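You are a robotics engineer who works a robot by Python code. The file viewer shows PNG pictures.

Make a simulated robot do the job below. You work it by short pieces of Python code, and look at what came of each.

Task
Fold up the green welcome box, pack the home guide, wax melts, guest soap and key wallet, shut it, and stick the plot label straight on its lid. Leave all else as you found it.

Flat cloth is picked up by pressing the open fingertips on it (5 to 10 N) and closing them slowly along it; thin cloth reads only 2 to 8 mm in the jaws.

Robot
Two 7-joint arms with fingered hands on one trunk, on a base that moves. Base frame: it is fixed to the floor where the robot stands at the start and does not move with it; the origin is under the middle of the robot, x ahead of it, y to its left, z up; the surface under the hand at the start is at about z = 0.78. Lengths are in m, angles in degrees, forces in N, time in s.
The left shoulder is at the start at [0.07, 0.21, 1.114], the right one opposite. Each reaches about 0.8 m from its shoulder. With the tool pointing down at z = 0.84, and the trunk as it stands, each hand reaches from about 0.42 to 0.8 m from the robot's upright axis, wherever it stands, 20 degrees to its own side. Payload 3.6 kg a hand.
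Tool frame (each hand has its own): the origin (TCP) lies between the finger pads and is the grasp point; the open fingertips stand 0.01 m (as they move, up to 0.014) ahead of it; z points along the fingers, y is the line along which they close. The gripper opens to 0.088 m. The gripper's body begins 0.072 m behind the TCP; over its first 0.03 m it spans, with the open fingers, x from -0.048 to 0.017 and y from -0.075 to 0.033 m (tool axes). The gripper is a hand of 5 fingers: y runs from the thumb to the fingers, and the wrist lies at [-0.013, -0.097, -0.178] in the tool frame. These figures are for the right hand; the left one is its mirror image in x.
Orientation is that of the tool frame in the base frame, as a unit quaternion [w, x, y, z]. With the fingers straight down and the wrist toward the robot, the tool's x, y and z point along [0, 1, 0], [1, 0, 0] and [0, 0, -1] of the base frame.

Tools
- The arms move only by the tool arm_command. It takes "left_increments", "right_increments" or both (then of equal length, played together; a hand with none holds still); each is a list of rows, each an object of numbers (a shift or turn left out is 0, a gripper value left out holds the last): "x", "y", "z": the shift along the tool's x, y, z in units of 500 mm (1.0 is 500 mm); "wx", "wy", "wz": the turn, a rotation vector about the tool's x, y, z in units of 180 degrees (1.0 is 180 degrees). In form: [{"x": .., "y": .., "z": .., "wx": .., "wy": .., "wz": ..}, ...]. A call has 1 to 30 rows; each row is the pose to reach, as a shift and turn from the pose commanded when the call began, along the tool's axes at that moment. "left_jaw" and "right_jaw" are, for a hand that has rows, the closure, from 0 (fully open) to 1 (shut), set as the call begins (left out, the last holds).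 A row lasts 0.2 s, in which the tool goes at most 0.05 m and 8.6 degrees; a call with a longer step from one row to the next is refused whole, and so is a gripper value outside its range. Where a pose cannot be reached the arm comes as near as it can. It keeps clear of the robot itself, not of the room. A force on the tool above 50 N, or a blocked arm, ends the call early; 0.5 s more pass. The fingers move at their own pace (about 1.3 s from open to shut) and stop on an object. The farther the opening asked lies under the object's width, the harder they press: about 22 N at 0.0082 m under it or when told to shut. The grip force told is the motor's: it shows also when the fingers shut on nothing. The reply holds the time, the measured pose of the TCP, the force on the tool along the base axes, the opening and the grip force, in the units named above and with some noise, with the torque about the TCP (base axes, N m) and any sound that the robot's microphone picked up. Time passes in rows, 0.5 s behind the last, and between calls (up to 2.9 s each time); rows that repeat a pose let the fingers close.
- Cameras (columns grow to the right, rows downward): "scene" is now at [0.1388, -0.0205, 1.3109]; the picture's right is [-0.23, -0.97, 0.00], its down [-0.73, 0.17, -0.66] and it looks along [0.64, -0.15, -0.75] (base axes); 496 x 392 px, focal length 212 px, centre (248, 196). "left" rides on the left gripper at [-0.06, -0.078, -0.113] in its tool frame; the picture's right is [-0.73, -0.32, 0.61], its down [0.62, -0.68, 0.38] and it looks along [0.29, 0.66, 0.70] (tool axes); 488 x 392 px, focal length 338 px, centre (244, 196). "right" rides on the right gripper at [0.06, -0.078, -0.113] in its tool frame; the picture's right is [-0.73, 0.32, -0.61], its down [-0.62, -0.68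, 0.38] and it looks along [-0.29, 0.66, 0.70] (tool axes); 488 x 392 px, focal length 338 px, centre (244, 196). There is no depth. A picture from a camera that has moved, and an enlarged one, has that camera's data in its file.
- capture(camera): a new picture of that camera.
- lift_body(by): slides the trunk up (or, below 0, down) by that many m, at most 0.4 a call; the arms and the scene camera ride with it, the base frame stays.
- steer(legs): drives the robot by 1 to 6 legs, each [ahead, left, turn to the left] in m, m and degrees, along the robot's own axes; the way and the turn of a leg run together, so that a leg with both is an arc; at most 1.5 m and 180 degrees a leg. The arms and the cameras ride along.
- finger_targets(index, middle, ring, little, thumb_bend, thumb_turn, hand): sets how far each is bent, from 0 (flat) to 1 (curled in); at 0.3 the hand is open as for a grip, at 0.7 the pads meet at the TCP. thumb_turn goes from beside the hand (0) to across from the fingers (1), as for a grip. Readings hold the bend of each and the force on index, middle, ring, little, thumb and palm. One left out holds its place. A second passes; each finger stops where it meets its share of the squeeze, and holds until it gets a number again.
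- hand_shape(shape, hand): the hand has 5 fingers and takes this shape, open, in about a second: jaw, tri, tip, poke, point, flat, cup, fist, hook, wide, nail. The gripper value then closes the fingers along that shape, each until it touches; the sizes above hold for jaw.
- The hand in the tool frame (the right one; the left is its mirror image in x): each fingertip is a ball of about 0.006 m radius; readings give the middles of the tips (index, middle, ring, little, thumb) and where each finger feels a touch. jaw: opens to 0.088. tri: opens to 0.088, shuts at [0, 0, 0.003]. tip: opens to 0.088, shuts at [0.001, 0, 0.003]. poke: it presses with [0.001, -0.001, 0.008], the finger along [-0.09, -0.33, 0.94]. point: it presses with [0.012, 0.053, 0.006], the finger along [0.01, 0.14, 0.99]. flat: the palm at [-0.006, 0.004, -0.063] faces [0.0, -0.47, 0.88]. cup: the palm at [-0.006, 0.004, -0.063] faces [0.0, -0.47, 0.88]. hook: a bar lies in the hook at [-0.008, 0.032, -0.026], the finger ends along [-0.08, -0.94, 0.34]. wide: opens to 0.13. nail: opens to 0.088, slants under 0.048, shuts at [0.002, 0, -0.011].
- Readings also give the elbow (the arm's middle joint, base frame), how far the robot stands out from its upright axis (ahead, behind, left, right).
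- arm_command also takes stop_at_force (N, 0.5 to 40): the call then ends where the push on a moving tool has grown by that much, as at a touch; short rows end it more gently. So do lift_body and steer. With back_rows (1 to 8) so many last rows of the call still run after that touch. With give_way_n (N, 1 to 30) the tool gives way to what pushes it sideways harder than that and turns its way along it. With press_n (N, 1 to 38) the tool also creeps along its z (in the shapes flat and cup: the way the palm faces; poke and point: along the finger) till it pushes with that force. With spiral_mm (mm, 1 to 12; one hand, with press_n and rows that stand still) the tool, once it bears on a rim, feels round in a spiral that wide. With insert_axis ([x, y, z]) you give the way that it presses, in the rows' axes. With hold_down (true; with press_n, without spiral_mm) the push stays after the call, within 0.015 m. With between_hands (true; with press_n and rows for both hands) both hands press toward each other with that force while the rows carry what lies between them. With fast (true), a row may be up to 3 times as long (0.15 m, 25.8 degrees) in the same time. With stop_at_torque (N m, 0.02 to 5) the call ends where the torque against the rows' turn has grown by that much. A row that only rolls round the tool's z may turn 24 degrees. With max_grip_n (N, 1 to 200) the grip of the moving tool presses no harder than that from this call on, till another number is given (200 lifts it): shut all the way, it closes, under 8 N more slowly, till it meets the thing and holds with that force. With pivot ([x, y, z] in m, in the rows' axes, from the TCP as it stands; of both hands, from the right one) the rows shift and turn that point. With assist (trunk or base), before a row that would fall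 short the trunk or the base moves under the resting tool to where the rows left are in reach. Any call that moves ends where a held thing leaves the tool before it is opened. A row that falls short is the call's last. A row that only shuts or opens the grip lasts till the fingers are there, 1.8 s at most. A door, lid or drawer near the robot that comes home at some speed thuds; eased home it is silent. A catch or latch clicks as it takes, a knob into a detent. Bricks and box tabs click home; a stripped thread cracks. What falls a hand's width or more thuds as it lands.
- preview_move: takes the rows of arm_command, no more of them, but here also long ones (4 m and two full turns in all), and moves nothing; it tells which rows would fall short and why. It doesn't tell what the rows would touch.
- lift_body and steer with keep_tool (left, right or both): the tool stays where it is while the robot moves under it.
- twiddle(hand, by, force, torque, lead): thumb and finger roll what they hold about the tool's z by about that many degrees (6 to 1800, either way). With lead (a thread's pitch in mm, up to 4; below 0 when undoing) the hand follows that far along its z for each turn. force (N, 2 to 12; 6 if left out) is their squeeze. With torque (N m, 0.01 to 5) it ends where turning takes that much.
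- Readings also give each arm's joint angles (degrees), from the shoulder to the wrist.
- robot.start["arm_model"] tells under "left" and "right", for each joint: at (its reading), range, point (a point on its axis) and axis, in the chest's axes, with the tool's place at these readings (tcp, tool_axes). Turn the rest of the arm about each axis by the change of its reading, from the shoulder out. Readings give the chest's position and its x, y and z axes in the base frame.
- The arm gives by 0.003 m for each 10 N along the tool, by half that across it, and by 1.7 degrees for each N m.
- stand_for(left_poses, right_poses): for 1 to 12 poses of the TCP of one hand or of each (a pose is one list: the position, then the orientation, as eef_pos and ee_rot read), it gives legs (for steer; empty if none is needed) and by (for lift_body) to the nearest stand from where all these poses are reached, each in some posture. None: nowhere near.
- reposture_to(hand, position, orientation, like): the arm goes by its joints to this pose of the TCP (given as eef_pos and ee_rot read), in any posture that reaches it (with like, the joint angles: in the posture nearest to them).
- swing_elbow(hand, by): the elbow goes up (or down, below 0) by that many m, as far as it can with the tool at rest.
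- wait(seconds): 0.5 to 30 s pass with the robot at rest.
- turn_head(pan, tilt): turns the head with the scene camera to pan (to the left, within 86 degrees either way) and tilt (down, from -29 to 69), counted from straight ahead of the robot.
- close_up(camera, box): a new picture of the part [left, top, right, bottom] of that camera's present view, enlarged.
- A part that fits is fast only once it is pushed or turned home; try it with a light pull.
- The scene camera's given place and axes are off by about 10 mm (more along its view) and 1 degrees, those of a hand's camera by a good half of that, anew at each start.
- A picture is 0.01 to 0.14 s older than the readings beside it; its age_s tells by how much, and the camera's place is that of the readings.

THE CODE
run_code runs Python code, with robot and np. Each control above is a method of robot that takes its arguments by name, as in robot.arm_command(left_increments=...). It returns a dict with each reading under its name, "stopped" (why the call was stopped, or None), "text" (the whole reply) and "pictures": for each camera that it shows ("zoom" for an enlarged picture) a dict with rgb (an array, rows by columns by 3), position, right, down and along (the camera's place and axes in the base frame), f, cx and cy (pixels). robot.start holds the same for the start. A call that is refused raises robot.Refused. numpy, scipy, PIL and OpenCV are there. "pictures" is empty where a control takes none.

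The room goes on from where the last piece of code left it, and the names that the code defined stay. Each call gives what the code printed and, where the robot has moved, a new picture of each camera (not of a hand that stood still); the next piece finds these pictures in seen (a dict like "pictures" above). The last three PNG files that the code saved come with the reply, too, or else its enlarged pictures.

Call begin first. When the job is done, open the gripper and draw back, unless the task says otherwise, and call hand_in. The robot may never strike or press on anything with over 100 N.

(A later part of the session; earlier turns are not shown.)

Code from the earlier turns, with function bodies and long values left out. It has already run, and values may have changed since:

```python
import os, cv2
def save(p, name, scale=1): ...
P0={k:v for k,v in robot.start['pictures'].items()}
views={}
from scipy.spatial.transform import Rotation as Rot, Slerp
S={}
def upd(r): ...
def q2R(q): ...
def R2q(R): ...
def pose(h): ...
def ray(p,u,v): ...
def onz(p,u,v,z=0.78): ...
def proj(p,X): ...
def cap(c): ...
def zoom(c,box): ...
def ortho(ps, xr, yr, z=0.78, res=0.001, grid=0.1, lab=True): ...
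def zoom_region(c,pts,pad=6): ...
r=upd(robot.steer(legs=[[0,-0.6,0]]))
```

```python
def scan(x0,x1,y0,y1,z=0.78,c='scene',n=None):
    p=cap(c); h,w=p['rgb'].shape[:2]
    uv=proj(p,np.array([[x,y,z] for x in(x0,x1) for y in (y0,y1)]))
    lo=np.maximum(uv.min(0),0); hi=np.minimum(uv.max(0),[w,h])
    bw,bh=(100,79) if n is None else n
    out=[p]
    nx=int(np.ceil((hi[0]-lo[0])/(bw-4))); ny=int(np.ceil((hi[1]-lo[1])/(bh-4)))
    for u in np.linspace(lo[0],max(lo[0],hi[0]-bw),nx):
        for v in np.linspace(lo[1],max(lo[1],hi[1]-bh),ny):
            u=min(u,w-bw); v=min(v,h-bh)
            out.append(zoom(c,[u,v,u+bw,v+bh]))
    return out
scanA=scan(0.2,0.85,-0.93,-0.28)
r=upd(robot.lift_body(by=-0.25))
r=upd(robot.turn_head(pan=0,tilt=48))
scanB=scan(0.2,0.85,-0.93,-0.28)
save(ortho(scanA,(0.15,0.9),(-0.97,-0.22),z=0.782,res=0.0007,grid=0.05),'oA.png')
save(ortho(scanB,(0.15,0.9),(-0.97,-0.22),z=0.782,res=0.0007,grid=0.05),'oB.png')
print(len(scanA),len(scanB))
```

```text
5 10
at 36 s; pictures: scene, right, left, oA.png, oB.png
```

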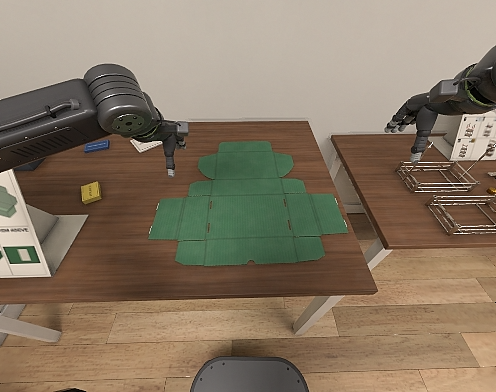

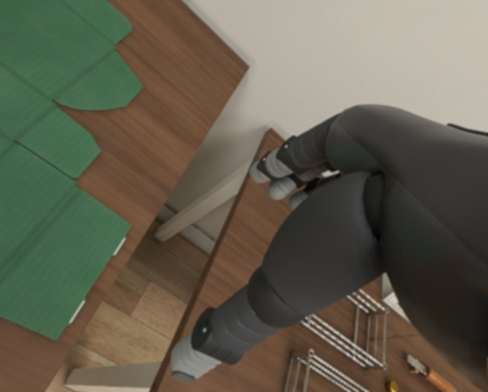

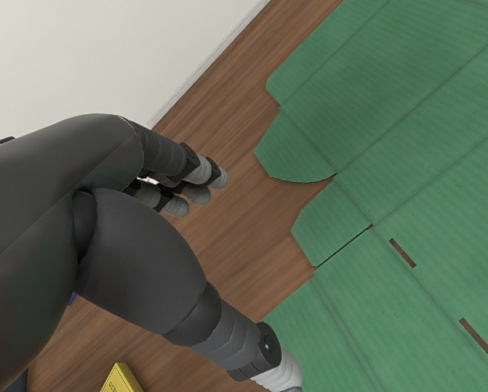

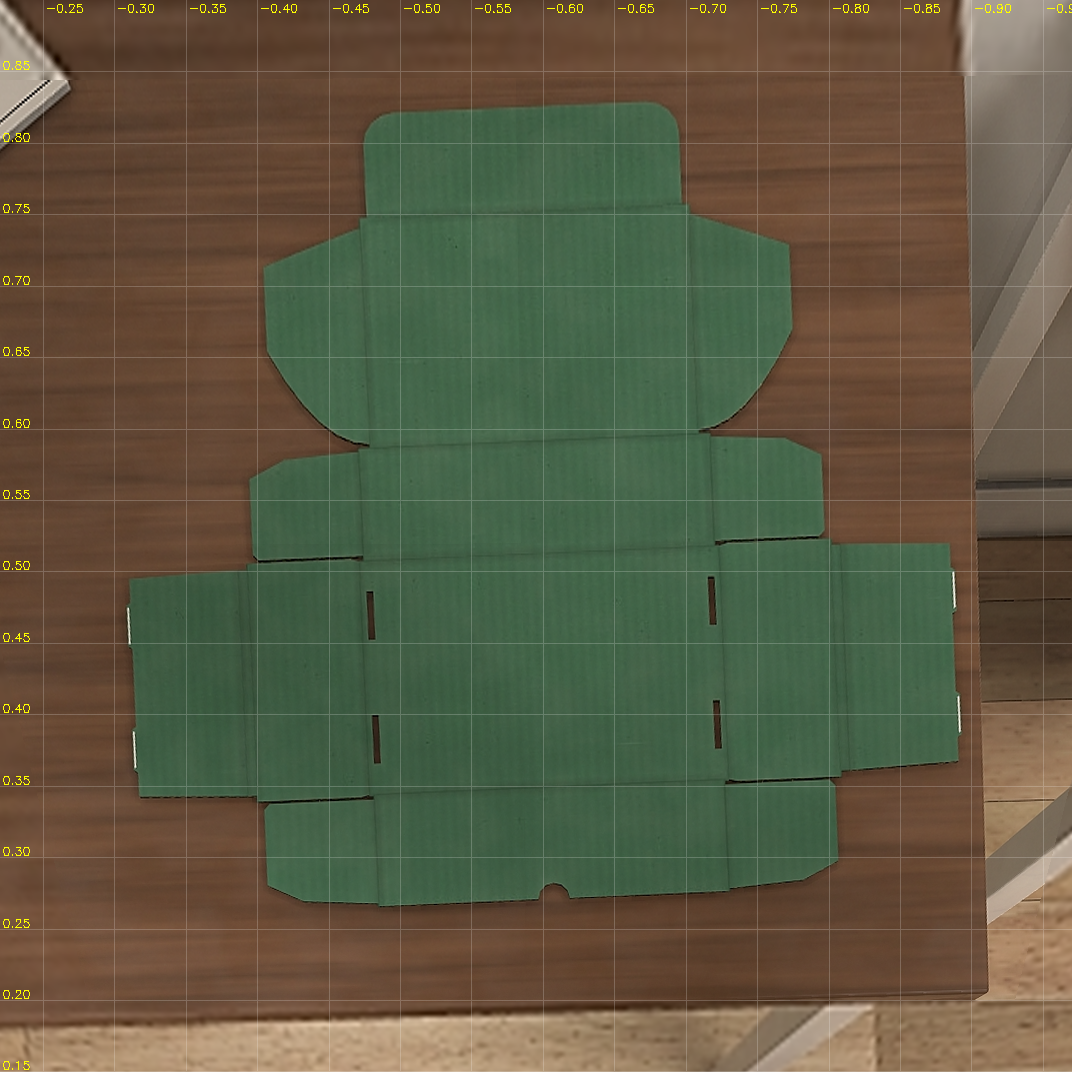

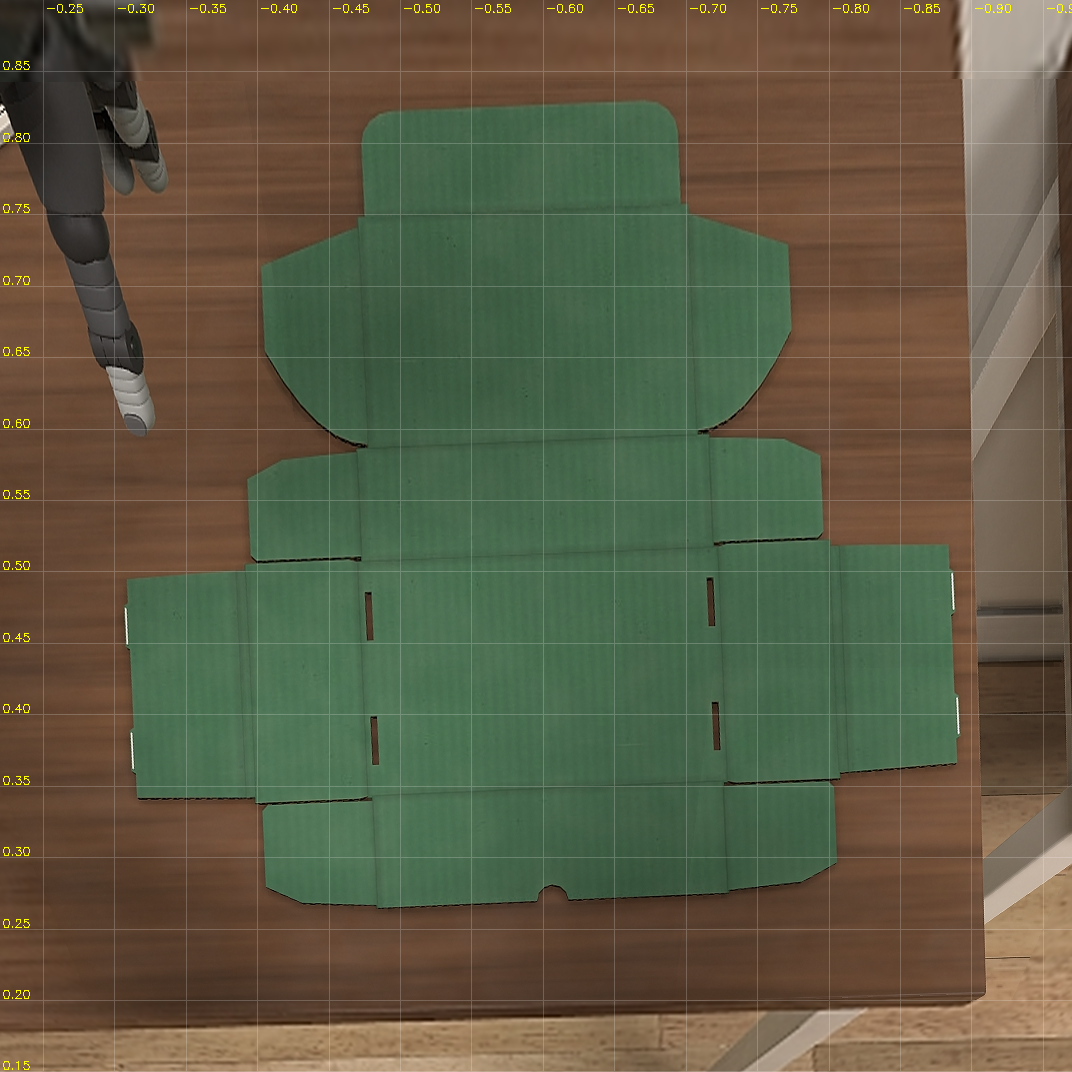

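```python
z1=zoom('scene',[140,210,222,275])
z2=zoom('left',[280,200,430,320])
z3=zoom('right',[20,220,150,350])
save(z1,'z1.png',2);save(z2,'z2.png',2);save(z3,'z3.png',2)
```

```text
at 36 s; pictures: z1.png, z2.png, z3.png
```

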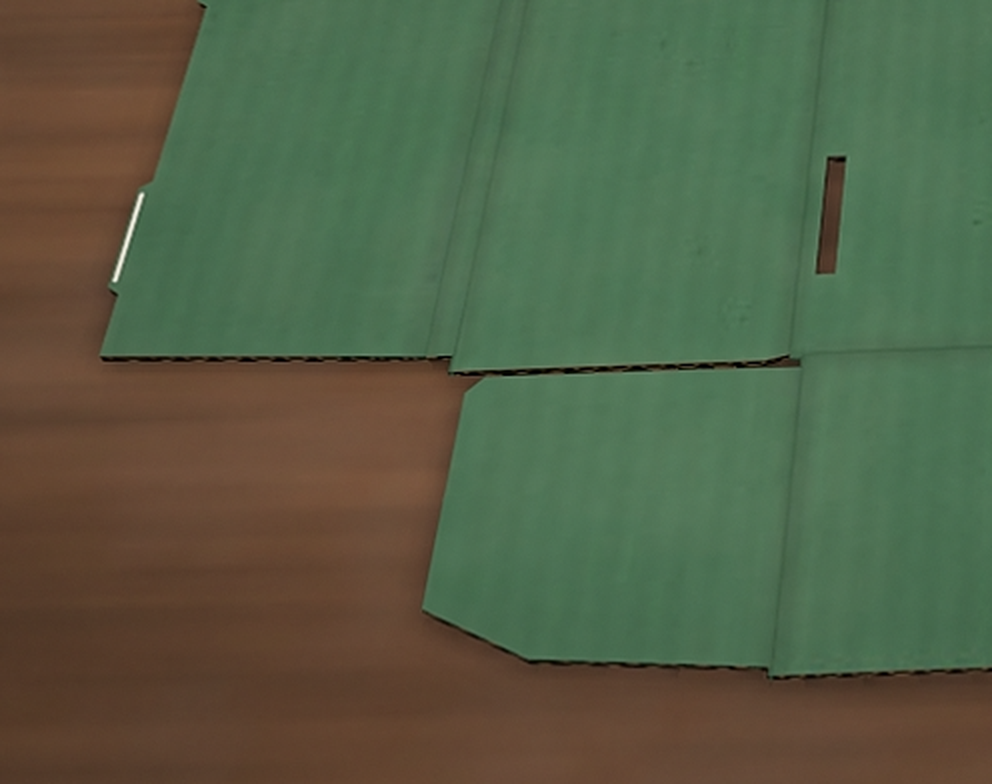

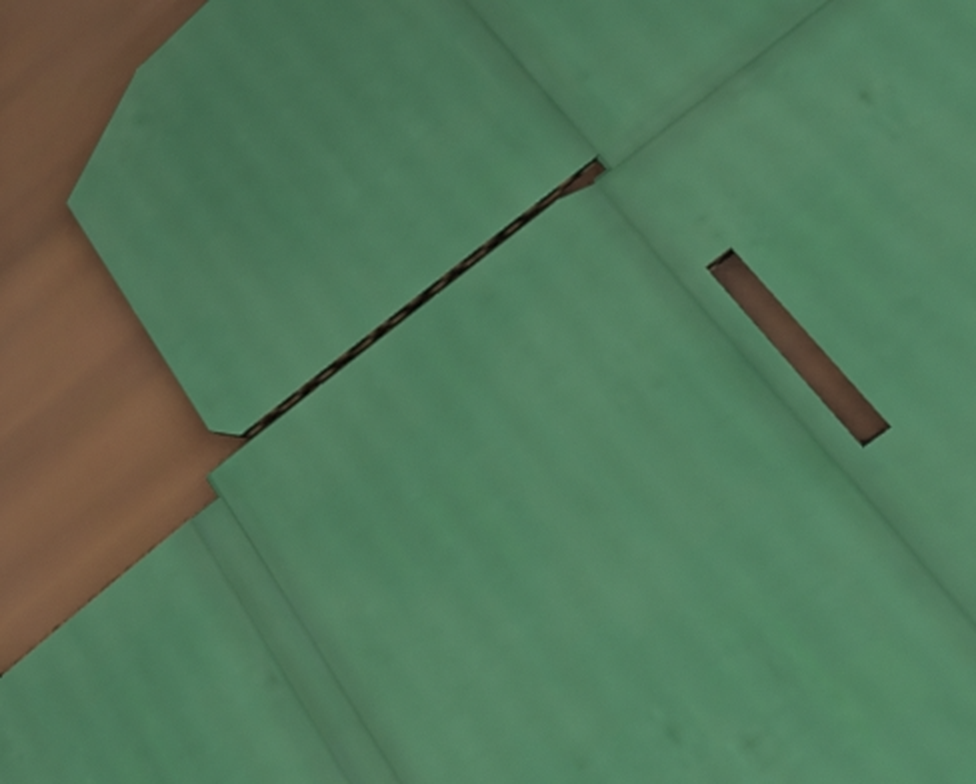

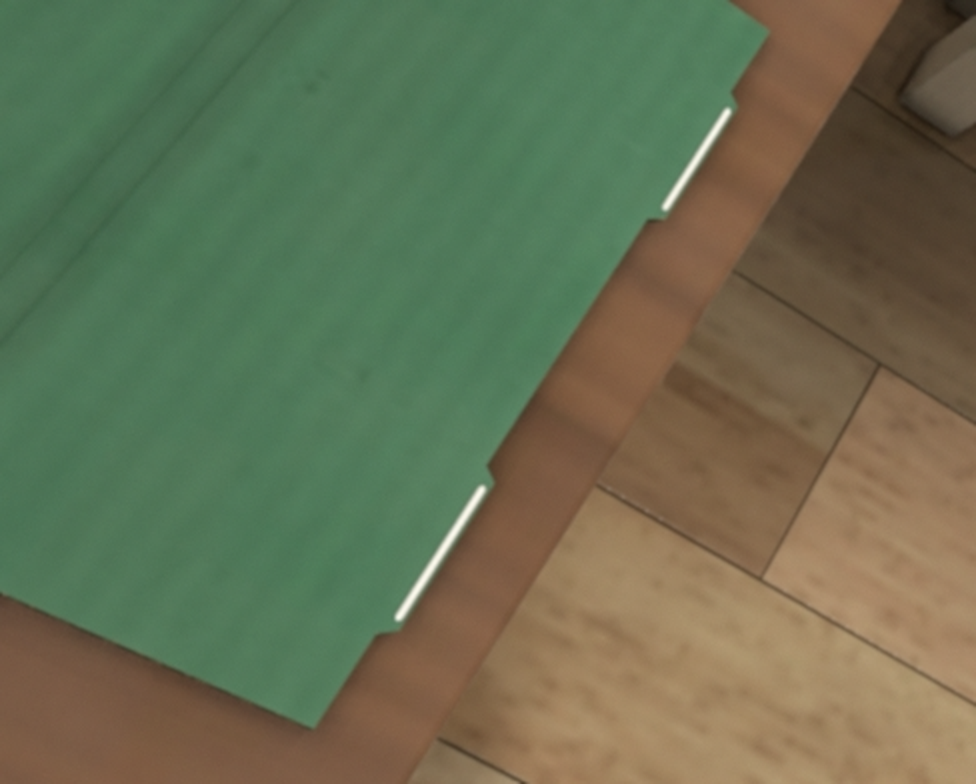

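```python
lib = r'''
CMD={}
def sync(h=None):
    for hh in ([h] if h else ['left','right']): CMD[hh]=pose(hh)
def Rdown(yaw=0,pitch=0,roll=0):
    # tool down, y forward; yaw about world z, pitch: tool z leans towards tool y (fingers point forward); roll: about the hand's forward axis
    R0=np.array([[0,1,0],[1,0,0],[0,0,-1.]])
    return Rot.from_euler('z',yaw,degrees=True).as_matrix()@Rot.from_euler('x',roll,degrees=True).as_matrix()@Rot.from_euler('y',-pitch,degrees=True).as_matrix()@R0
def Ryz(y,z):
    z=np.array(z,float); z/=np.linalg.norm(z); y=np.array(y,float); y-=z*(y@z); y/=np.linalg.norm(y)
    return np.stack([np.cross(y,z),y,z],1)
def rowof(c,t):
    d=c[1].T@(np.array(t[0])-c[0])/0.5
    w=Rot.from_matrix(c[1].T@t[1]).as_rotvec()/np.pi
    return dict(x=float(d[0]),y=float(d[1]),z=float(d[2]),wx=float(w[0]),wy=float(w[1]),wz=float(w[2]))
def ang(Ra,Rb): return np.degrees(np.linalg.norm(Rot.from_matrix(Ra.T@Rb).as_rotvec()))
def interp(a,b,t):
    w=Rot.from_matrix(a[1].T@b[1]).as_rotvec()
    return (np.array(a[0])*(1-t)+np.array(b[0])*t, a[1]@Rot.from_rotvec(w*t).as_matrix())
def densify(W,step,astep):
    hs=list(W); n=max(len(W[h]) for h in hs); out={h:[] for h in hs}; cur={h:CMD[h] for h in hs}
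    for i in range(n):
        tg={}
        for h in hs:
            w=W[h][min(i,len(W[h])-1)]
            tg[h]=(np.array(w[0],float) if w[0] is not None else cur[h][0], w[1] if w[1] is not None else cur[h][1])
        m=max(1,*[int(np.ceil(max(np.linalg.norm(tg[h][0]-cur[h][0])/step,ang(cur[h][1],tg[h][1])/astep)-1e-6)) for h in hs])
        for k in range(1,m+1):
            for h in hs: out[h].append(interp(cur[h],tg[h],k/m))
        cur=tg
    return out
KEYS_SKIP=('left_','right_','clock','trunk','robot x','stands','chest','head','stops so')
def extra(r): return [l for l in r['text'].split('\n') if not l.startswith(KEYS_SKIP)]
def st(h=None):
    for hh in ([h] if h else ['left','right']):
        p,R=pose(hh)
        print(f"{hh}: p={p} dcmd={(p-CMD[hh][0])*1000}mm/{ang(R,CMD[hh][1]):.1f}deg F={S[hh+'_ft_force']} ff={S[hh+'_finger forces']} gap={S[hh+'_finger_gap']} q={S[hh+'_joint angles']}")
def go(left=None,right=None,step=0.03,astep=7.5,hold=0,quiet=False,**kw):
    W={}
    for h,w in (('left',left),('right',right)):
        if w is not None: W[h]=[w] if isinstance(w,tuple) else list(w)
    D=densify(W,step,astep)
    for h in D: D[h]+= [D[h][-1]]*hold
    n=len(next(iter(D.values()))); r=None
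    nch=int(np.ceil(n/30)); ch=int(np.ceil(n/nch))
    for i in range(0,n,ch):
        a={h+'_increments':[rowof(CMD[h],t) for t in D[h][i:i+ch]] for h in D}
        r=upd(robot.arm_command(**a,**kw))
        ex=extra(r)
        if ex: print('  >',' | '.join(ex))
        if r['stopped']:
            sync(); break
        for h in D:
            CMD[h]=D[h][min(i+ch,n)-1]
        if any(k in kw for k in('press_n','give_way_n')):
            for h in D: sync(h)
        bad=[h for h in D if np.linalg.norm(pose(h)[0]-CMD[h][0])>0.012 or ang(pose(h)[1],CMD[h][1])>6]
        if bad:
            print('  !! far from command',bad); st()
            for h in bad: sync(h)
            r['stopped']='short'; break
    if not quiet:
        for h in D: st(h)
    return r
def prev(left=None,right=None):
    a={}
    for h,w in (('left',left),('right',right)):
        if w is not None:
            w=[w] if isinstance(w,tuple) else w
            a[h+'_increments']=[rowof(CMD[h],t) for t in w]
    r=robot.preview_move(**a); print(r['text']); return r
def act(name,**kw):
    r=upd(getattr(robot,name)(**kw)); ex=extra(r)
    if ex: print('  >',' | '.join(ex))
    if name in('steer','lift_body','reposture_to') or r['stopped']: sync()
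    return r
def tips(h,world=True):
    t=np.array(S[h+'_fingertips']); p,R=pose(h)
    return t@R.T+p if world else t
AM=robot.start['arm_model']
def fk(h,q,full=False):
    m=AM[h]; R=np.eye(3); t=np.zeros(3); pts=[]; axs=[]
    for i in range(7):
        a=np.array(m['axis'][i]); a=a/np.linalg.norm(a); p=np.array(m['point'][i])
        pts.append(R@p+t); axs.append(R@a)
        Ri=Rot.from_rotvec(a*np.radians(q[i]-m['at'][i])).as_matrix()
        t=R@(p-Ri@p)+t; R=R@Ri
    T=np.array(m['tool_axes']).T
    out=(R@np.array(m['tcp'])+t, R@T)
    return out+(np.array(pts),np.array(axs)) if full else out
def chest(): return np.array(S['chest position']), np.array(S['chest axes']).T
def ik(h,p,R,q0=None,ch=None,it=80,margin=2):
    c,C=chest() if ch is None else ch
    p=C.T@(np.array(p)-c); R=C.T@R
    q=np.array(S[h+'_joint angles'] if q0 is None else q0,float); rg=np.array(AM[h]['range'])
    lo=rg[:,0]+margin; hi=rg[:,1]-margin; q=np.clip(q,lo,hi)
    for k in range(it):
        pp,RR,pts,axs=fk(h,q,True)
        e=np.r_[p-pp,0.2*Rot.from_matrix(R@RR.T).as_rotvec()]
        if np.linalg.norm(e)<2e-4: break
        J=np.r_[np.cross(axs,pp-pts).T,0.2*axs.T]
        act_=np.ones(7,bool)
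        for _ in range(3):
            Jm=J*act_
            dq=Jm.T@np.linalg.solve(Jm@Jm.T+1e-4*np.eye(6),e)
            blk=((q<=lo+1e-6)&(dq<0))|((q>=hi-1e-6)&(dq>0))
            if not blk.any(): break
            act_&=~blk
        dq=np.degrees(dq); dq*=min(1,15/(np.abs(dq).max()+1e-9))
        q=np.clip(q+dq,lo,hi)
    return q,np.linalg.norm(e), pts@C.T+c
'''
open('lib1.py','w').write(lib); exec(lib)
sync()
for h in('left','right'):
    p,R=fk(h,S[h+'_joint angles']); c,C=chest(); print(C@p+c, pose(h)[0], ang(C@R,pose(h)[1]))
print(Rdown(0,30,0))
prev(left=((0.36,-0.50,1.05),Rdown(-70,30)),right=((0.36,-0.70,1.05),Rdown(70,30)))
```

```text
[ 0.4144 -0.4185  1.0011] [ 0.4175 -0.4201  1.0014] 0.1765628862600831
[ 0.3823 -0.8811  1.0749] [ 0.3849 -0.8834  1.0735] 0.08641580248331482
[[ 0.     0.866  0.5  ]
 [ 1.     0.     0.   ]
 [ 0.     0.5   -0.866]]
every row is in reach
left fingertips at the last pose, as now bent (base frame): [[0.368, -0.541, 1.072], [0.382, -0.537, 1.072], [0.395, -0.531, 1.074], [0.403, -0.518, 1.087], [0.344, -0.458, 1.024]]
right fingertips at the last pose, as now bent (base frame): [[0.369, -0.656, 1.074], [0.383, -0.659, 1.074], [0.396, -0.665, 1.076], [0.404, -0.679, 1.089], [0.344, -0.738, 1.025]]
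at 36 s; pictures: scene
```

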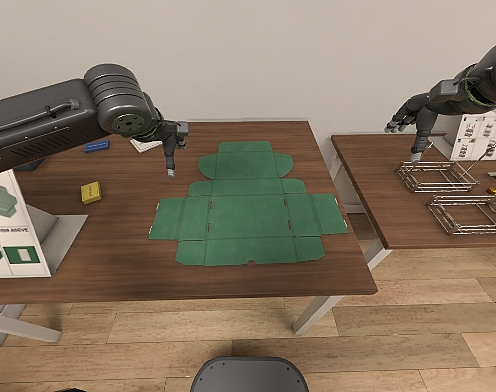

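```python
go(left=((0.33,-0.48,1.08),Rdown(-80,20)),right=((0.33,-0.72,1.08),Rdown(80,20)),step=0.04)
act('turn_head',pan=0,tilt=30)
def tile(ims,cols):
    ims=[i['rgb'] if isinstance(i,dict) else i for i in ims]
    h=max(i.shape[0] for i in ims); w=max(i.shape[1] for i in ims)
    rows=int(np.ceil(len(ims)/cols)); out=np.zeros((rows*h,cols*w,3),np.uint8)
    for k,i in enumerate(ims): out[(k//cols)*h:(k//cols)*h+i.shape[0],(k%cols)*w:(k%cols)*w+i.shape[1]]=i
    return out
ims=[]; SH={}
for sh in ['jaw','nail','poke','point','flat','hook']:
    act('hand_shape',shape=sh,hand='right')
    SH[sh]=(S['right_bend'],S['right_fingertips'])
    print(sh,SH[sh])
    p,R=pose('right')
    ims.append(zoom_region('scene',[p+R@np.array([0,y,z]) for y in(-0.11,0.1) for z in(-0.16,0.03)]))
save(tile(ims,3),'t.png')
```

```text
> left joints allow a turn about the tool's z of: [40.0, -180.0] | right joints allow a turn about the tool's z of: [60.0, -50.0]
left: p=[ 0.3295 -0.4795  1.0791] dcmd=[-0.5  0.5 -0.9]mm/0.2deg F=[-0.2, 0.9, 0.2] ff=[0.1, 0.0, 0.1, 0.1, 0.0, 0.1] gap=0.0877 q=[92.6, 63.5, -72.5, 114.3, 127.4, -56.9, -32.3]
right: p=[ 0.3308 -0.7181  1.0796] dcmd=[ 0.8  1.9 -0.4]mm/0.2deg F=[0.1, -0.3, -0.9] ff=[0.1, 0.1, 0.0, 0.0, 0.1, 0.0] gap=0.0877 q=[-49.3, 117.9, 61.5, 114.5, 148.7, -44.8, -48.8]
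jaw ([0.3, 0.3, 0.3, 0.3, 0.3, 0.97], [[0.0046, 0.0491, 0.0016], [-0.0091, 0.0504, 0.0032], [-0.0229, 0.0496, 0.0002], [-0.0358, 0.048, -0.0164], [0.0002, -0.0499, 0.0013]])
nail ([0.31, 0.91, 0.91, 0.92, 0.33, 0.97], [[-0.0004, 0.0478, 0.0016], [-0.0078, -0.0035, -0.037], [-0.0211, -0.0064, -0.0409], [-0.0318, -0.0084, -0.0466], [0.0002, -0.0499, 0.0013]])
poke ([0.7, 0.91, 0.91, 0.92, 1.0, 0.91], [[0.0015, 0.0015, 0.0035], [-0.0078, -0.0035, -0.037], [-0.0211, -0.0064, -0.0409], [-0.0329, -0.0065, -0.0468], [0.0108, 0.0011, -0.0322]])
point ([0.26, 0.96, 0.96, 0.95, 0.95, 0.57], [[0.0115, 0.0546, -0.0007], [-0.0076, -0.0061, -0.0431], [-0.022, -0.0083, -0.049], [-0.0315, -0.0094, -0.0498], [0.0159, 0.028, -0.0228]])
flat ([0.03, 0.05, 0.08, 0.21, 0.33, 0.13], [[0.0091, 0.0785, -0.0185], [-0.01, 0.0831, -0.0104], [-0.0268, 0.0741, -0.0122], [-0.0453, 0.0533, -0.0218], [0.0346, 0.0473, -0.0384]])
hook ([0.56, 0.48, 0.55, 0.64, 0.34, 0.11], [[0.0068, 0.0297, -0.0124], [-0.0092, 0.0342, -0.0073], [-0.0249, 0.0276, -0.0116], [-0.0398, 0.0198, -0.0233], [0.0405, 0.0421, -0.0359]])
at 49 s; pictures: scene, right, left, t.png
```

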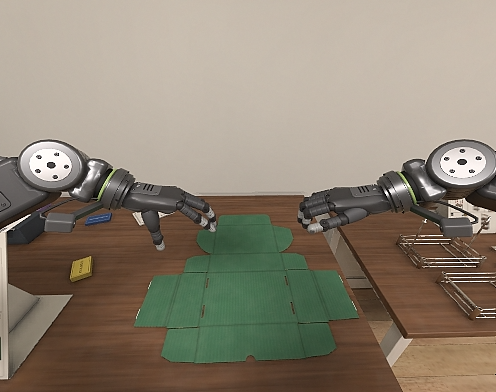

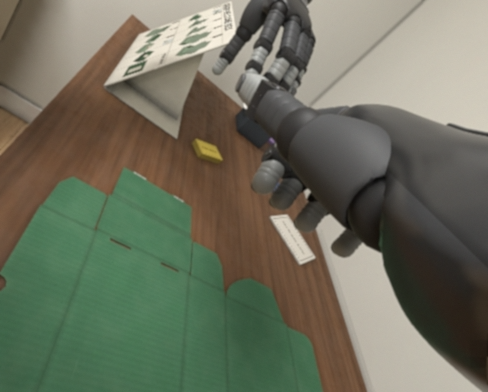

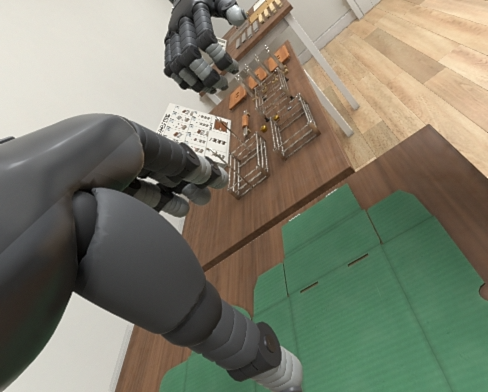

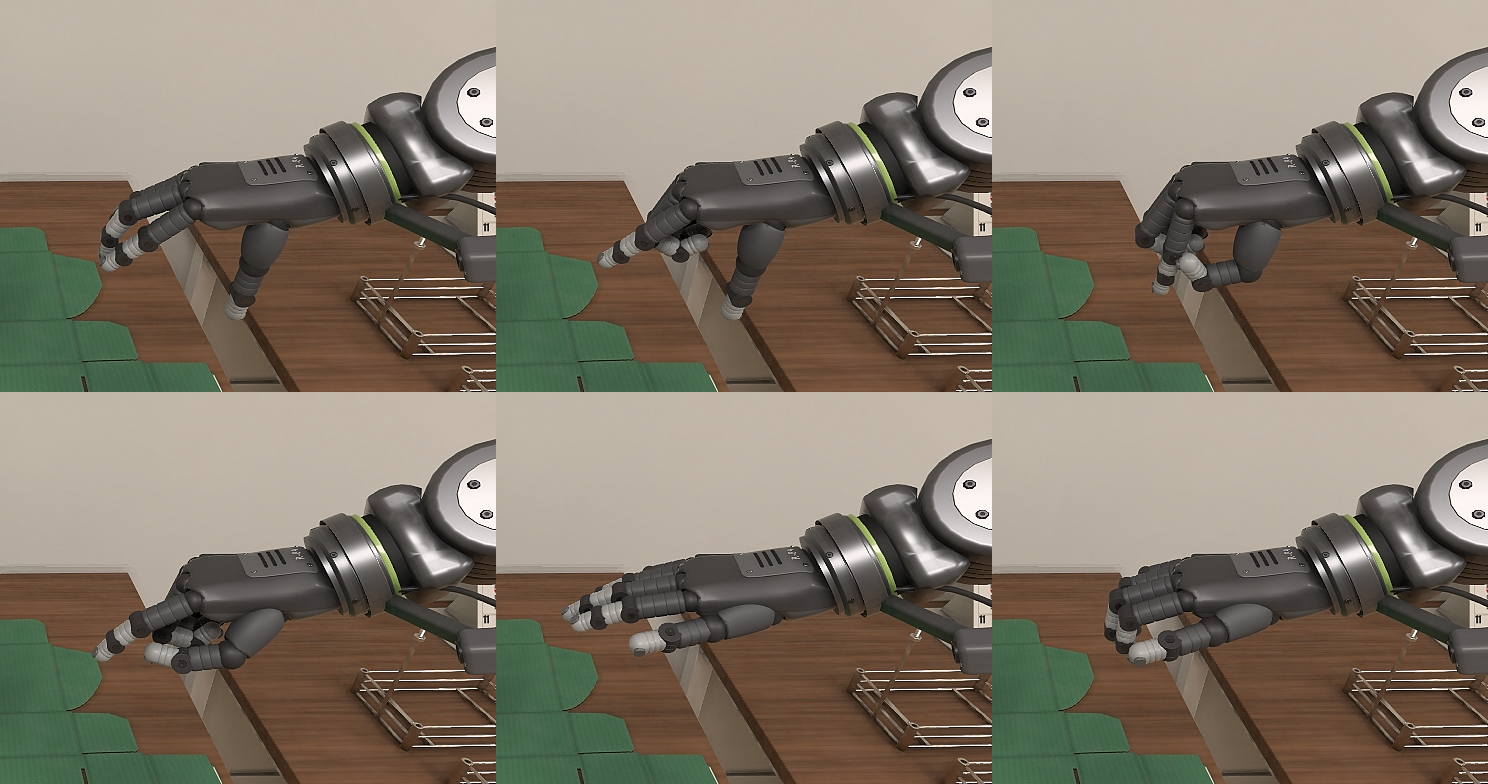

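```python
def jaw(h,v,rows=4,**kw):
    r=upd(robot.arm_command(**{h+'_increments':[{}]*rows,h+'_jaw':float(v)},**kw)); ex=extra(r)
    if ex: print('  >',' | '.join(ex))
    if r['stopped']: sync()
    return r
go(right=((0.28,-0.62,1.14),Rdown(90,0,0)),step=0.04)
go(right=(None,Ryz((0,1,0),(-0.35,0,-1))),step=0.04)
act('hand_shape',shape='nail',hand='right')
ims=[]
for v in [0,0.3,0.46,0.6,0.8,1.0]:
    jaw('right',v)
    print(v,S['right_finger_gap'],S['right_bend'],S['right_fingertips'][0],S['right_fingertips'][4])
    p,R=pose('right')
    ims.append(zoom_region('scene',[p+R@np.array([0,y,z]) for y in(-0.06,0.06) for z in(-0.08,0.02)]))
save(tile(ims,3),'t.png')
```

```text
> right joints allow a turn about the tool's z of: [70.0, -20.0]
right: p=[ 0.28   -0.6209  1.1406] dcmd=[ 0.  -0.9  0.6]mm/0.3deg F=[-0.5, -0.1, 0.5] ff=[0.0, 0.0, 0.0, 0.0, 0.0, 0.0] gap=0.0398 q=[-43.5, 142.5, 73.8, 107.0, 145.0, -59.5, -28.9]
  > right joints allow a turn about the tool's z of: [60.0, 0.0]
right: p=[ 0.2792 -0.6191  1.1423] dcmd=[-0.8  0.9  2.3]mm/0.3deg F=[0.3, 0.4, -1.6] ff=[0.0, 0.1, 0.0, 0.0, 0.0, 0.0] gap=0.0398 q=[-50.7, 146.7, 74.6, 95.7, 156.9, -70.9, -28.9]
  > right joints allow a turn about the tool's z of: [60.0, 0.0]
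0 0.0784 [0.31, 0.93, 0.95, 0.96, 0.33, 0.99] [0.0009, 0.0486, 0.002] [0.0001, -0.0499, 0.0011]
  > right joints allow a turn about the tool's z of: [60.0, 0.0]
0.3 0.0653 [0.55, 0.98, 0.99, 1.0, 0.5, 1.0] [0.0016, 0.0257, -0.001] [0.0, -0.0263, -0.0011]
  > right joints allow a turn about the tool's z of: [60.0, 0.0]
0.46 0.0472 [0.55, 0.93, 0.95, 0.96, 0.38, 1.0] [0.0012, 0.0306, -0.0108] [0.0008, -0.0302, -0.0105]
  > right joints allow a turn about the tool's z of: [60.0, 0.0]
0.6 0.0359 [0.63, 0.93, 0.95, 0.96, 0.42, 1.0] [0.0008, 0.0229, -0.0115] [0.0001, -0.0243, -0.0114]
  > right joints allow a turn about the tool's z of: [60.0, 0.0]
0.8 0.0179 [0.72, 0.93, 0.95, 0.96, 0.5, 1.0] [0.002, 0.0147, -0.0106] [0.0017, -0.0153, -0.0109]
  > right joints allow a turn about the tool's z of: [60.0, 0.0]
1.0 0.0 [0.76, 0.98, 0.99, 1.0, 0.55, 1.0] [0.0036, 0.0023, -0.0114] [0.002, -0.0052, -0.0125]
at 65 s; pictures: scene, right, t.png
```

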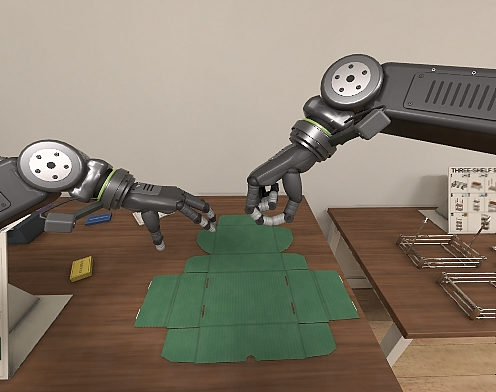

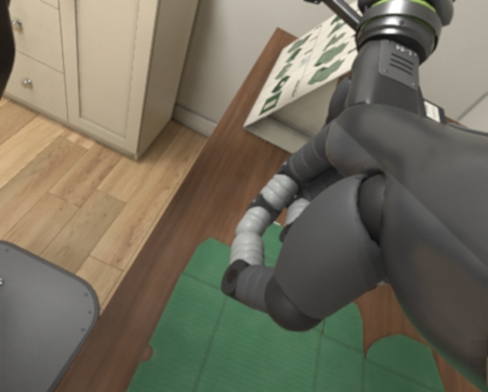

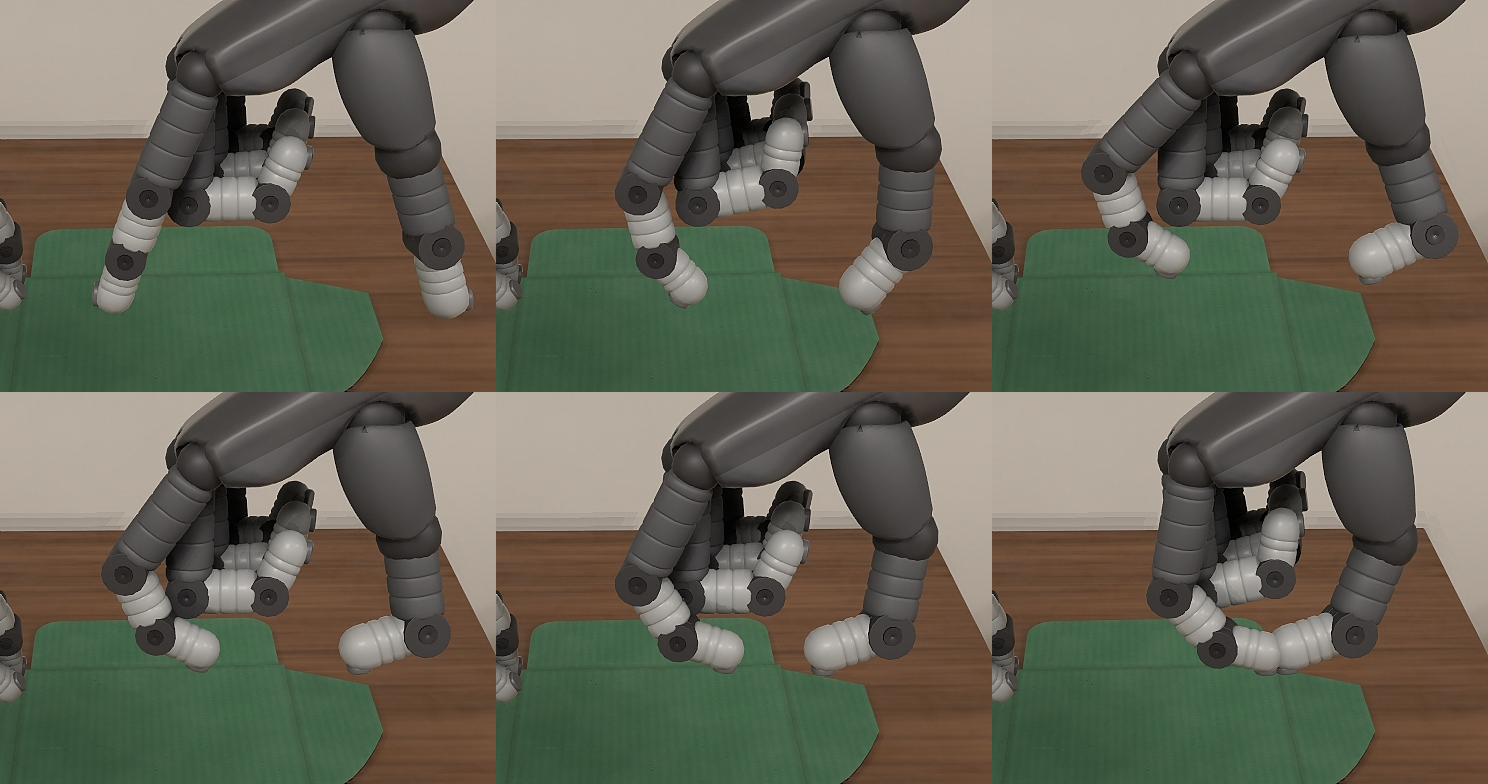

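```python
act('hand_shape',shape='flat',hand='right'); act('hand_shape',shape='flat',hand='left')
act('turn_head',pan=0,tilt=48)
CAL={'left':[],'right':[],'scene':[]}
def grab():
    act('wait',seconds=0.5)
    for h in('left','right'):
        p=cap(h); p['tool']=pose(h); CAL[h].append(p)
M=np.diag([1,-1,1.])
def mirror(w,yc=-0.6):
    p=np.array(w[0],float); p[1]=2*yc-p[1]
    return (p, M@w[1]@np.diag([-1,1,1.]))
for w in [((0.35,-0.78,1.03),Rdown(70,10)),((0.33,-0.76,0.98),Rdown(30,0)),((0.30,-0.76,0.95),Rdown(-5,5)),((0.5,-0.80,0.98),Rdown(85,0)),((0.42,-0.78,0.92),Rdown(45,-10))]:
    go(right=w,left=mirror(w),step=0.045); grab()
save(tile(CAL['left']+CAL['right'],5),'t.png',0.7)
```

```text
> left joints allow a turn about the tool's z of: [50.0, -170.0] | right joints allow a turn about the tool's z of: [130.0, -60.0]
left: p=[ 0.3489 -0.419   1.0285] dcmd=[-1.1  1.  -1.5]mm/0.3deg F=[0.8, 0.7, -0.3] ff=[0.0, 0.1, 0.0, 0.0, 0.0, 0.1] gap=0.0 q=[92.4, 68.3, -76.4, 113.5, 117.0, -61.2, -26.7]
right: p=[ 0.3464 -0.7789  1.0297] dcmd=[-3.6  1.1 -0.3]mm/0.1deg F=[-0.7, 0.5, -0.5] ff=[0.0, 0.0, 0.0, 0.0, 0.0, 0.0] gap=0.0807 q=[-49.3, 113.0, 58.2, 114.5, 131.9, -48.9, -36.6]
  > left joints allow a turn about the tool's z of: [110.0, -130.0] | right joints allow a turn about the tool's z of: [60.0, -110.0]
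left: p=[ 0.3288 -0.4398  0.9811] dcmd=[-1.2  0.2  1.1]mm/0.3deg F=[0.1, 0.1, 0.0] ff=[0.0, 0.0, 0.0, 0.0, 0.0, 0.0] gap=0.0 q=[97.1, 65.2, -85.5, 133.0, 75.6, -66.8, 41.9]
right: p=[ 0.3288 -0.7572  0.9802] dcmd=[-1.2  2.8  0.2]mm/0.5deg F=[0.4, 0.5, -0.5] ff=[0.1, 0.0, 0.1, 0.0, 0.0, 0.0] gap=0.0807 q=[-35.1, 124.8, 39.7, 133.5, 81.2, -41.4, 49.1]
  > left hand out of reach, approached as far as the arm can: row 4 (row 4: joint 4, 6 at its end (1 is at the shoulder); short by 0.003 m and 2.0 degrees) | right hand out of reach, approached as far as the arm can: row 4 (row 4: joint 4 at its end (1 is at the shoulder); short by 0.004 m and 2.0 degrees) | left joints allow a turn about the tool's z of: [170.0, -120.0] | right joints allow a turn about the tool's z of: [40.0, -40.0]
  !! far from command ['left', 'right']
left: p=[ 0.3068 -0.4394  0.9571] dcmd=[6.8 0.6 7.1]mm/8.9deg F=[0.2, -0.1, -0.5] ff=[0.0, 0.0, 0.1, 0.1, 0.1, 0.0] gap=0.0 q=[102.9, 60.7, -97.2, 144.2, 56.3, -80.7, 83.3]
right: p=[ 0.309  -0.7594  0.9588] dcmd=[9.  0.6 8.8]mm/9.4deg F=[-0.1, -0.5, -1.0] ff=[0.1, 0.1, 0.1, 0.0, 0.0, 0.1] gap=0.0807 q=[-39.8, 130.1, 42.3, 144.0, 58.6, -59.9, 96.4]
left: p=[ 0.3068 -0.4394  0.9571] dcmd=[0. 0. 0.]mm/0.0deg F=[0.2, -0.1, -0.5] ff=[0.0, 0.0, 0.1, 0.1, 0.1, 0.0] gap=0.0 q=[102.9, 60.7, -97.2, 144.2, 56.3, -80.7, 83.3]
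right: p=[ 0.309  -0.7594  0.9588] dcmd=[0. 0. 0.]mm/0.0deg F=[-0.1, -0.5, -1.0] ff=[0.1, 0.1, 0.1, 0.0, 0.0, 0.1] gap=0.0807 q=[-39.8, 130.1, 42.3, 144.0, 58.6, -59.9, 96.4]
  > left joints allow a turn about the tool's z of: [0.0, -160.0] | right joints allow a turn about the tool's z of: [50.0, 0.0]
left: p=[ 0.5009 -0.4     0.9792] dcmd=[ 0.9 -0.  -0.8]mm/0.2deg F=[0.4, -0.3, 0.5] ff=[0.0, 0.0, 0.1, 0.1, 0.0, 0.0] gap=0.0 q=[95.8, 37.1, -90.0, 58.3, 125.4, -79.2, -65.6]
right: p=[ 0.4981 -0.7979  0.9815] dcmd=[-1.9  2.1  1.5]mm/0.0deg F=[0.2, 0.1, 0.9] ff=[0.1, 0.1, 0.0, 0.0, 0.1, 0.0] gap=0.0807 q=[-67.1, 145.5, 54.4, 60.5, 153.7, -68.8, -76.5]
  > left joints allow a turn about the tool's z of: [60.0, -110.0] | right joints allow a turn about the tool's z of: [10.0, -50.0]
left: p=[ 0.4194 -0.4196  0.9209] dcmd=[-0.6  0.4  0.9]mm/0.3deg F=[-0.2, 0.1, 0.9] ff=[0.0, 0.1, 0.0, 0.1, 0.0, 0.0] gap=0.0 q=[106.6, 50.8, -109.7, 102.7, 95.9, -54.3, 5.1]
right: p=[ 0.4188 -0.7801  0.9204] dcmd=[-1.2 -0.1  0.4]mm/0.6deg F=[-0.2, 0.6, -0.7] ff=[0.0, 0.1, 0.0, 0.0, 0.0, 0.0] gap=0.0807 q=[-48.0, 142.4, 32.6, 103.6, 122.0, -31.2, -5.6]
at 81 s; pictures: scene, right, left, t.png
```

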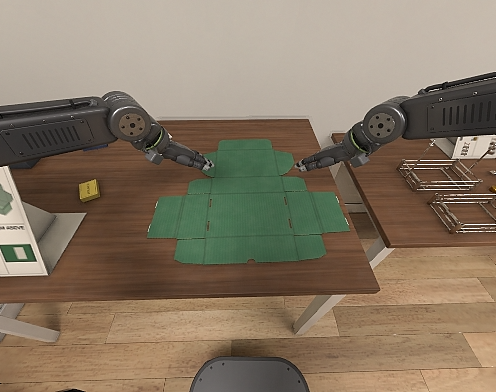

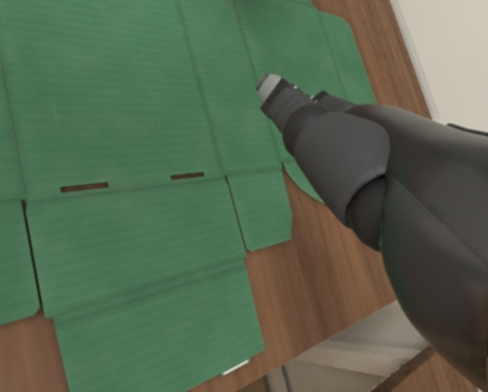

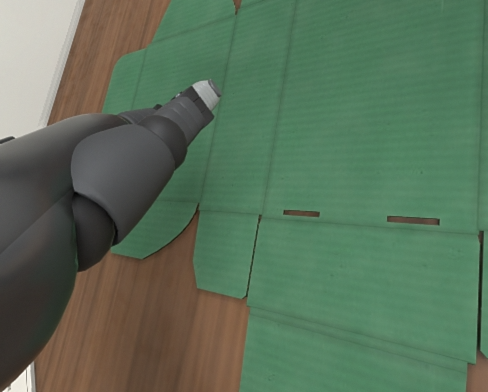

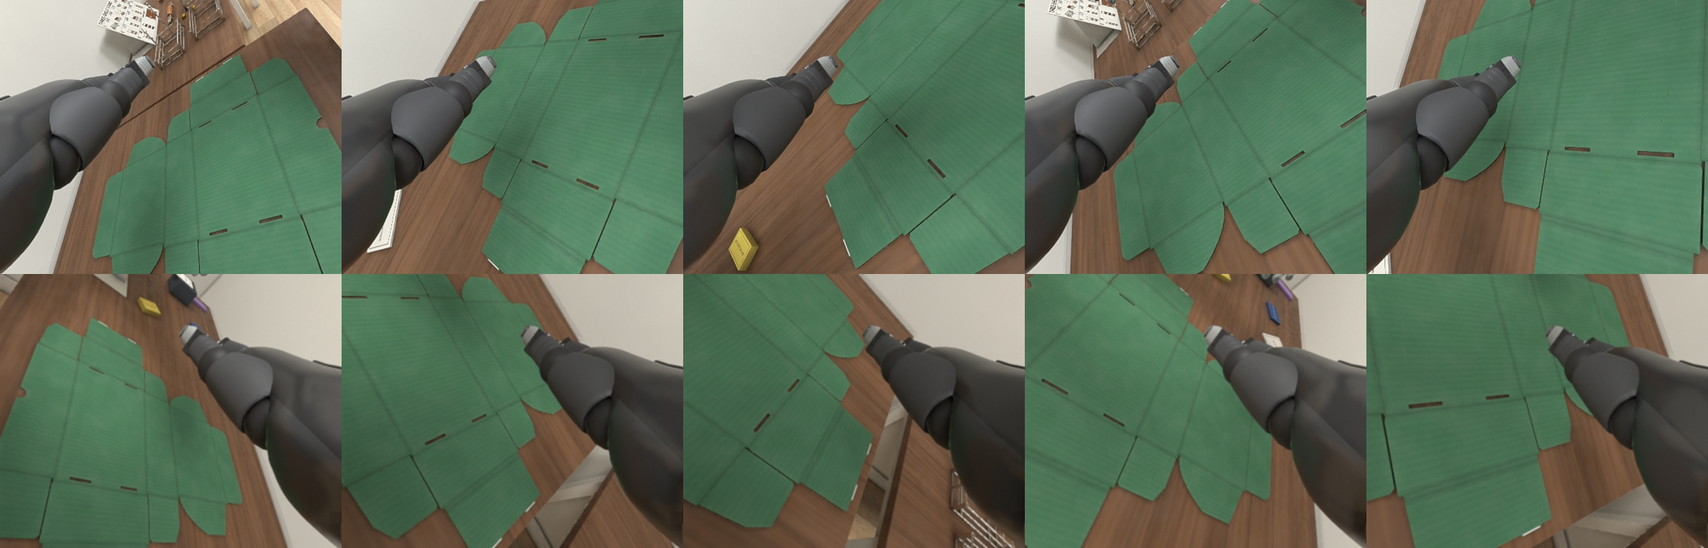

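```python
from scipy.optimize import least_squares
def patch(p,c,z,half,res=0.0005):
    n=int(half/res); xs=c[0]-np.arange(-n,n+1)*res; ys=c[1]-np.arange(-n,n+1)*res
    X,Y=np.meshgrid(xs,ys,indexing='ij'); Pw=np.stack([X,Y,np.full_like(X,z)],-1).reshape(-1,3)
    uv=proj(p,Pw).reshape(2*n+1,2*n+1,2).astype(np.float32); h,w=p['rgb'].shape[:2]
    ok=(uv[...,0]>1)&(uv[...,0]<w-1)&(uv[...,1]>1)&(uv[...,1]<h-1)
    im=cv2.remap(np.ascontiguousarray(p['rgb']),uv[...,0]-0.5,uv[...,1]-0.5,cv2.INTER_LINEAR,borderMode=cv2.BORDER_REPLICATE).astype(np.float32)
    g=(im[...,1]-im[...,0])/(im.sum(-1)+30)
    return cv2.GaussianBlur(g,(0,0),1.2),ok
px=[(370,616),(375,740),(711,602),(716,726),(552,888),(379,905),(727,892),(266,886),(837,862),(138,798),(957,763),(128,580),(948,546),(248,562),(828,541),(249,481),(820,455),(262,267),(789,245),(360,218),(688,206),(372,118),(668,106),(260,802),(836,778),(360,448),(706,433)]
FP=np.array([[0.9-r_*0.0007,-0.22-c_*0.0007] for c_,r_ in px])
def best(scn,c):
    for p in scn[1:]:
        g,ok=patch(p,c,0.782,0.02)
        if ok.all(): return p
    return scn[0]
obs=[]
def match(ref,p,c,z=0.782):
    t,ok=patch(ref,c,z,0.02); g,ok2=patch(p,c,z,0.04)
    m=cv2.matchTemplate(g,t,cv2.TM_CCOEFF_NORMED); _,mx,_,loc=cv2.minMaxLoc(m)
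    j,i=loc
    if mx<0.9 or not ok2[i:i+81,j:j+81].all() or min(i,j)<1 or max(i,j)>m.shape[0]-2: return None
    di=0.5*(m[i-1,j]-m[i+1,j])/(m[i-1,j]-2*m[i,j]+m[i+1,j]); dj=0.5*(m[i,j-1]-m[i,j+1])/(m[i,j-1]-2*m[i,j]+m[i,j+1])
    X=np.array([c[0]-(i+di-40)*0.0005,c[1]-(j+dj-40)*0.0005,z]); return proj(p,X)[0],X
for k,c in enumerate(FP):
    ref=best(scanA,c); obs.append(('scene',ref,k,proj(ref,[c[0],c[1],0.782])[0]))
    cands=[('scene',best(scanB,c)),('scene',P0['scene'])]+[(h,p) for h in('left','right') for p in CAL[h]]
    for cam,p in cands:
        m=match(ref,p,c)
        if m is not None: obs.append((cam,p,k,m[0]))
print(len(obs),{c:sum(o[0]==c for o in obs) for c in('scene','left','right')})
def corr(p,x):
    B=np.stack([p['right'],p['down'],p['along']],1); q=dict(p)
    q['position']=np.array(p['position'])+B@x[:3]; B2=B@Rot.from_rotvec(x[3:6]).as_matrix()
    q['right'],q['down'],q['along']=B2.T; return q
ci={'scene':0,'left':1,'right':2}
def resid(x):
    C=x[:18].reshape(3,6); z=x[18]; F=x[19:].reshape(-1,2); out=[]
    for cam,p,k,uv in obs:
        q=corr(p,C[ci[cam]]); X=np.r_[F[k],z]
        out.append((proj(q,X)[0]-uv)/p['f']*np.linalg.norm(X-p['position'])*1000)
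    sig=np.array([[.01,.01,.015,.017,.017,.017],[.006,.006,.009,.01,.01,.01],[.006,.006,.009,.01,.01,.01]])
    return np.r_[np.concatenate(out),(C/sig).ravel()*2]
x0=np.r_[np.zeros(18),0.782,FP.ravel()]
sol=least_squares(resid,x0,loss='soft_l1',x_scale=0.01)
C=sol.x[:18].reshape(3,6); print(C[:,:3]*1000,np.degrees(C[:,3:]),sol.x[18])
print('rms',np.sqrt(np.mean(resid(x0)[:-18]**2)),np.sqrt(np.mean(sol.fun[:-18]**2)))
FPs=sol.x[19:].reshape(-1,2); print((FPs-FP)*1000)
```

```text
153 {'scene': 73, 'left': 57, 'right': 23}
[[-7.7747 -0.6717 -3.7274]
 [ 1.1417 -0.2658 -2.9509]
 [ 2.1298  4.6597 -4.9125]] [[-0.3921 -0.5179 -0.6902]
 [-0.4194  0.355  -0.2704]
 [ 0.1301 -0.1284 -0.2427]] 0.7838327935332139
rms 8.752398628695138 0.4210042532005498
[[ -9.496   14.4533]
 [ -8.9349  13.2118]
 [ -6.1115  14.8959]
 [ -5.2544  13.4638]
 [ -6.6803  11.9429]
 [ -8.6523  11.451 ]
 [ -4.9538  11.8034]
 [ -9.8244  11.8765]
 [ -3.9315  12.191 ]
 [-11.3968  12.5968]
 [ -2.8621  13.5392]
 [-12.2728  14.4529]
 [ -3.9016  15.9609]
 [-11.2669  14.8717]
 [ -5.3082  16.1322]
 [-11.4299  15.4529]
 [ -5.1771  16.6419]
 [-12.3661  17.5035]
 [ -7.2783  18.9111]
 [-11.9722  18.7464]
 [ -8.9556  19.5652]
 [-12.1956  18.9725]
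 [ -9.6893  20.0531]
 [-10.2799  12.764 ]
 [ -4.0159  13.1471]
 [-10.4399  17.1128]
 [ -6.584   16.2447]]
at 81 s; pictures: none, as the robot has not moved
```

```python
CC={c:C[ci[c]].copy() for c in ci}
def cap(c):
    p=corr(robot.capture(camera=c)['pictures'][c],CC[c]); p['cam']=c; return p
def zoom(c,box):
    p=corr(robot.close_up(camera=c,box=[int(round(b)) for b in box])['pictures']['zoom'],CC[c]); p['cam']=c; return p
scanAc=[corr(p,CC['scene']) for p in scanA]; scanBc=[corr(p,CC['scene']) for p in scanB]
sl=FPs[:4]; cen=sl.mean(0); v=(sl[0]+sl[1]-sl[2]-sl[3]); th=np.arctan2(-v[0],v[1]); print(cen,np.degrees(th))
def toframe(p,cen,th):
    Rz=Rot.from_euler('z',-th).as_matrix(); q=dict(p)
    q['position']=Rz@(np.array(p['position'])-np.r_[cen[:2],0])
    for k in('right','down','along'): q[k]=Rz@np.array(p[k])
    return q
o=ortho([toframe(p,cen,th) for p in scanBc],(-0.2,0.42),(-0.31,0.31),z=0.7838,res=0.0005,grid=0.05)
save(o,'o.png')
```

```text
[ 0.4229 -0.5861] 3.2015563292595752
at 81 s; pictures: o.png
```

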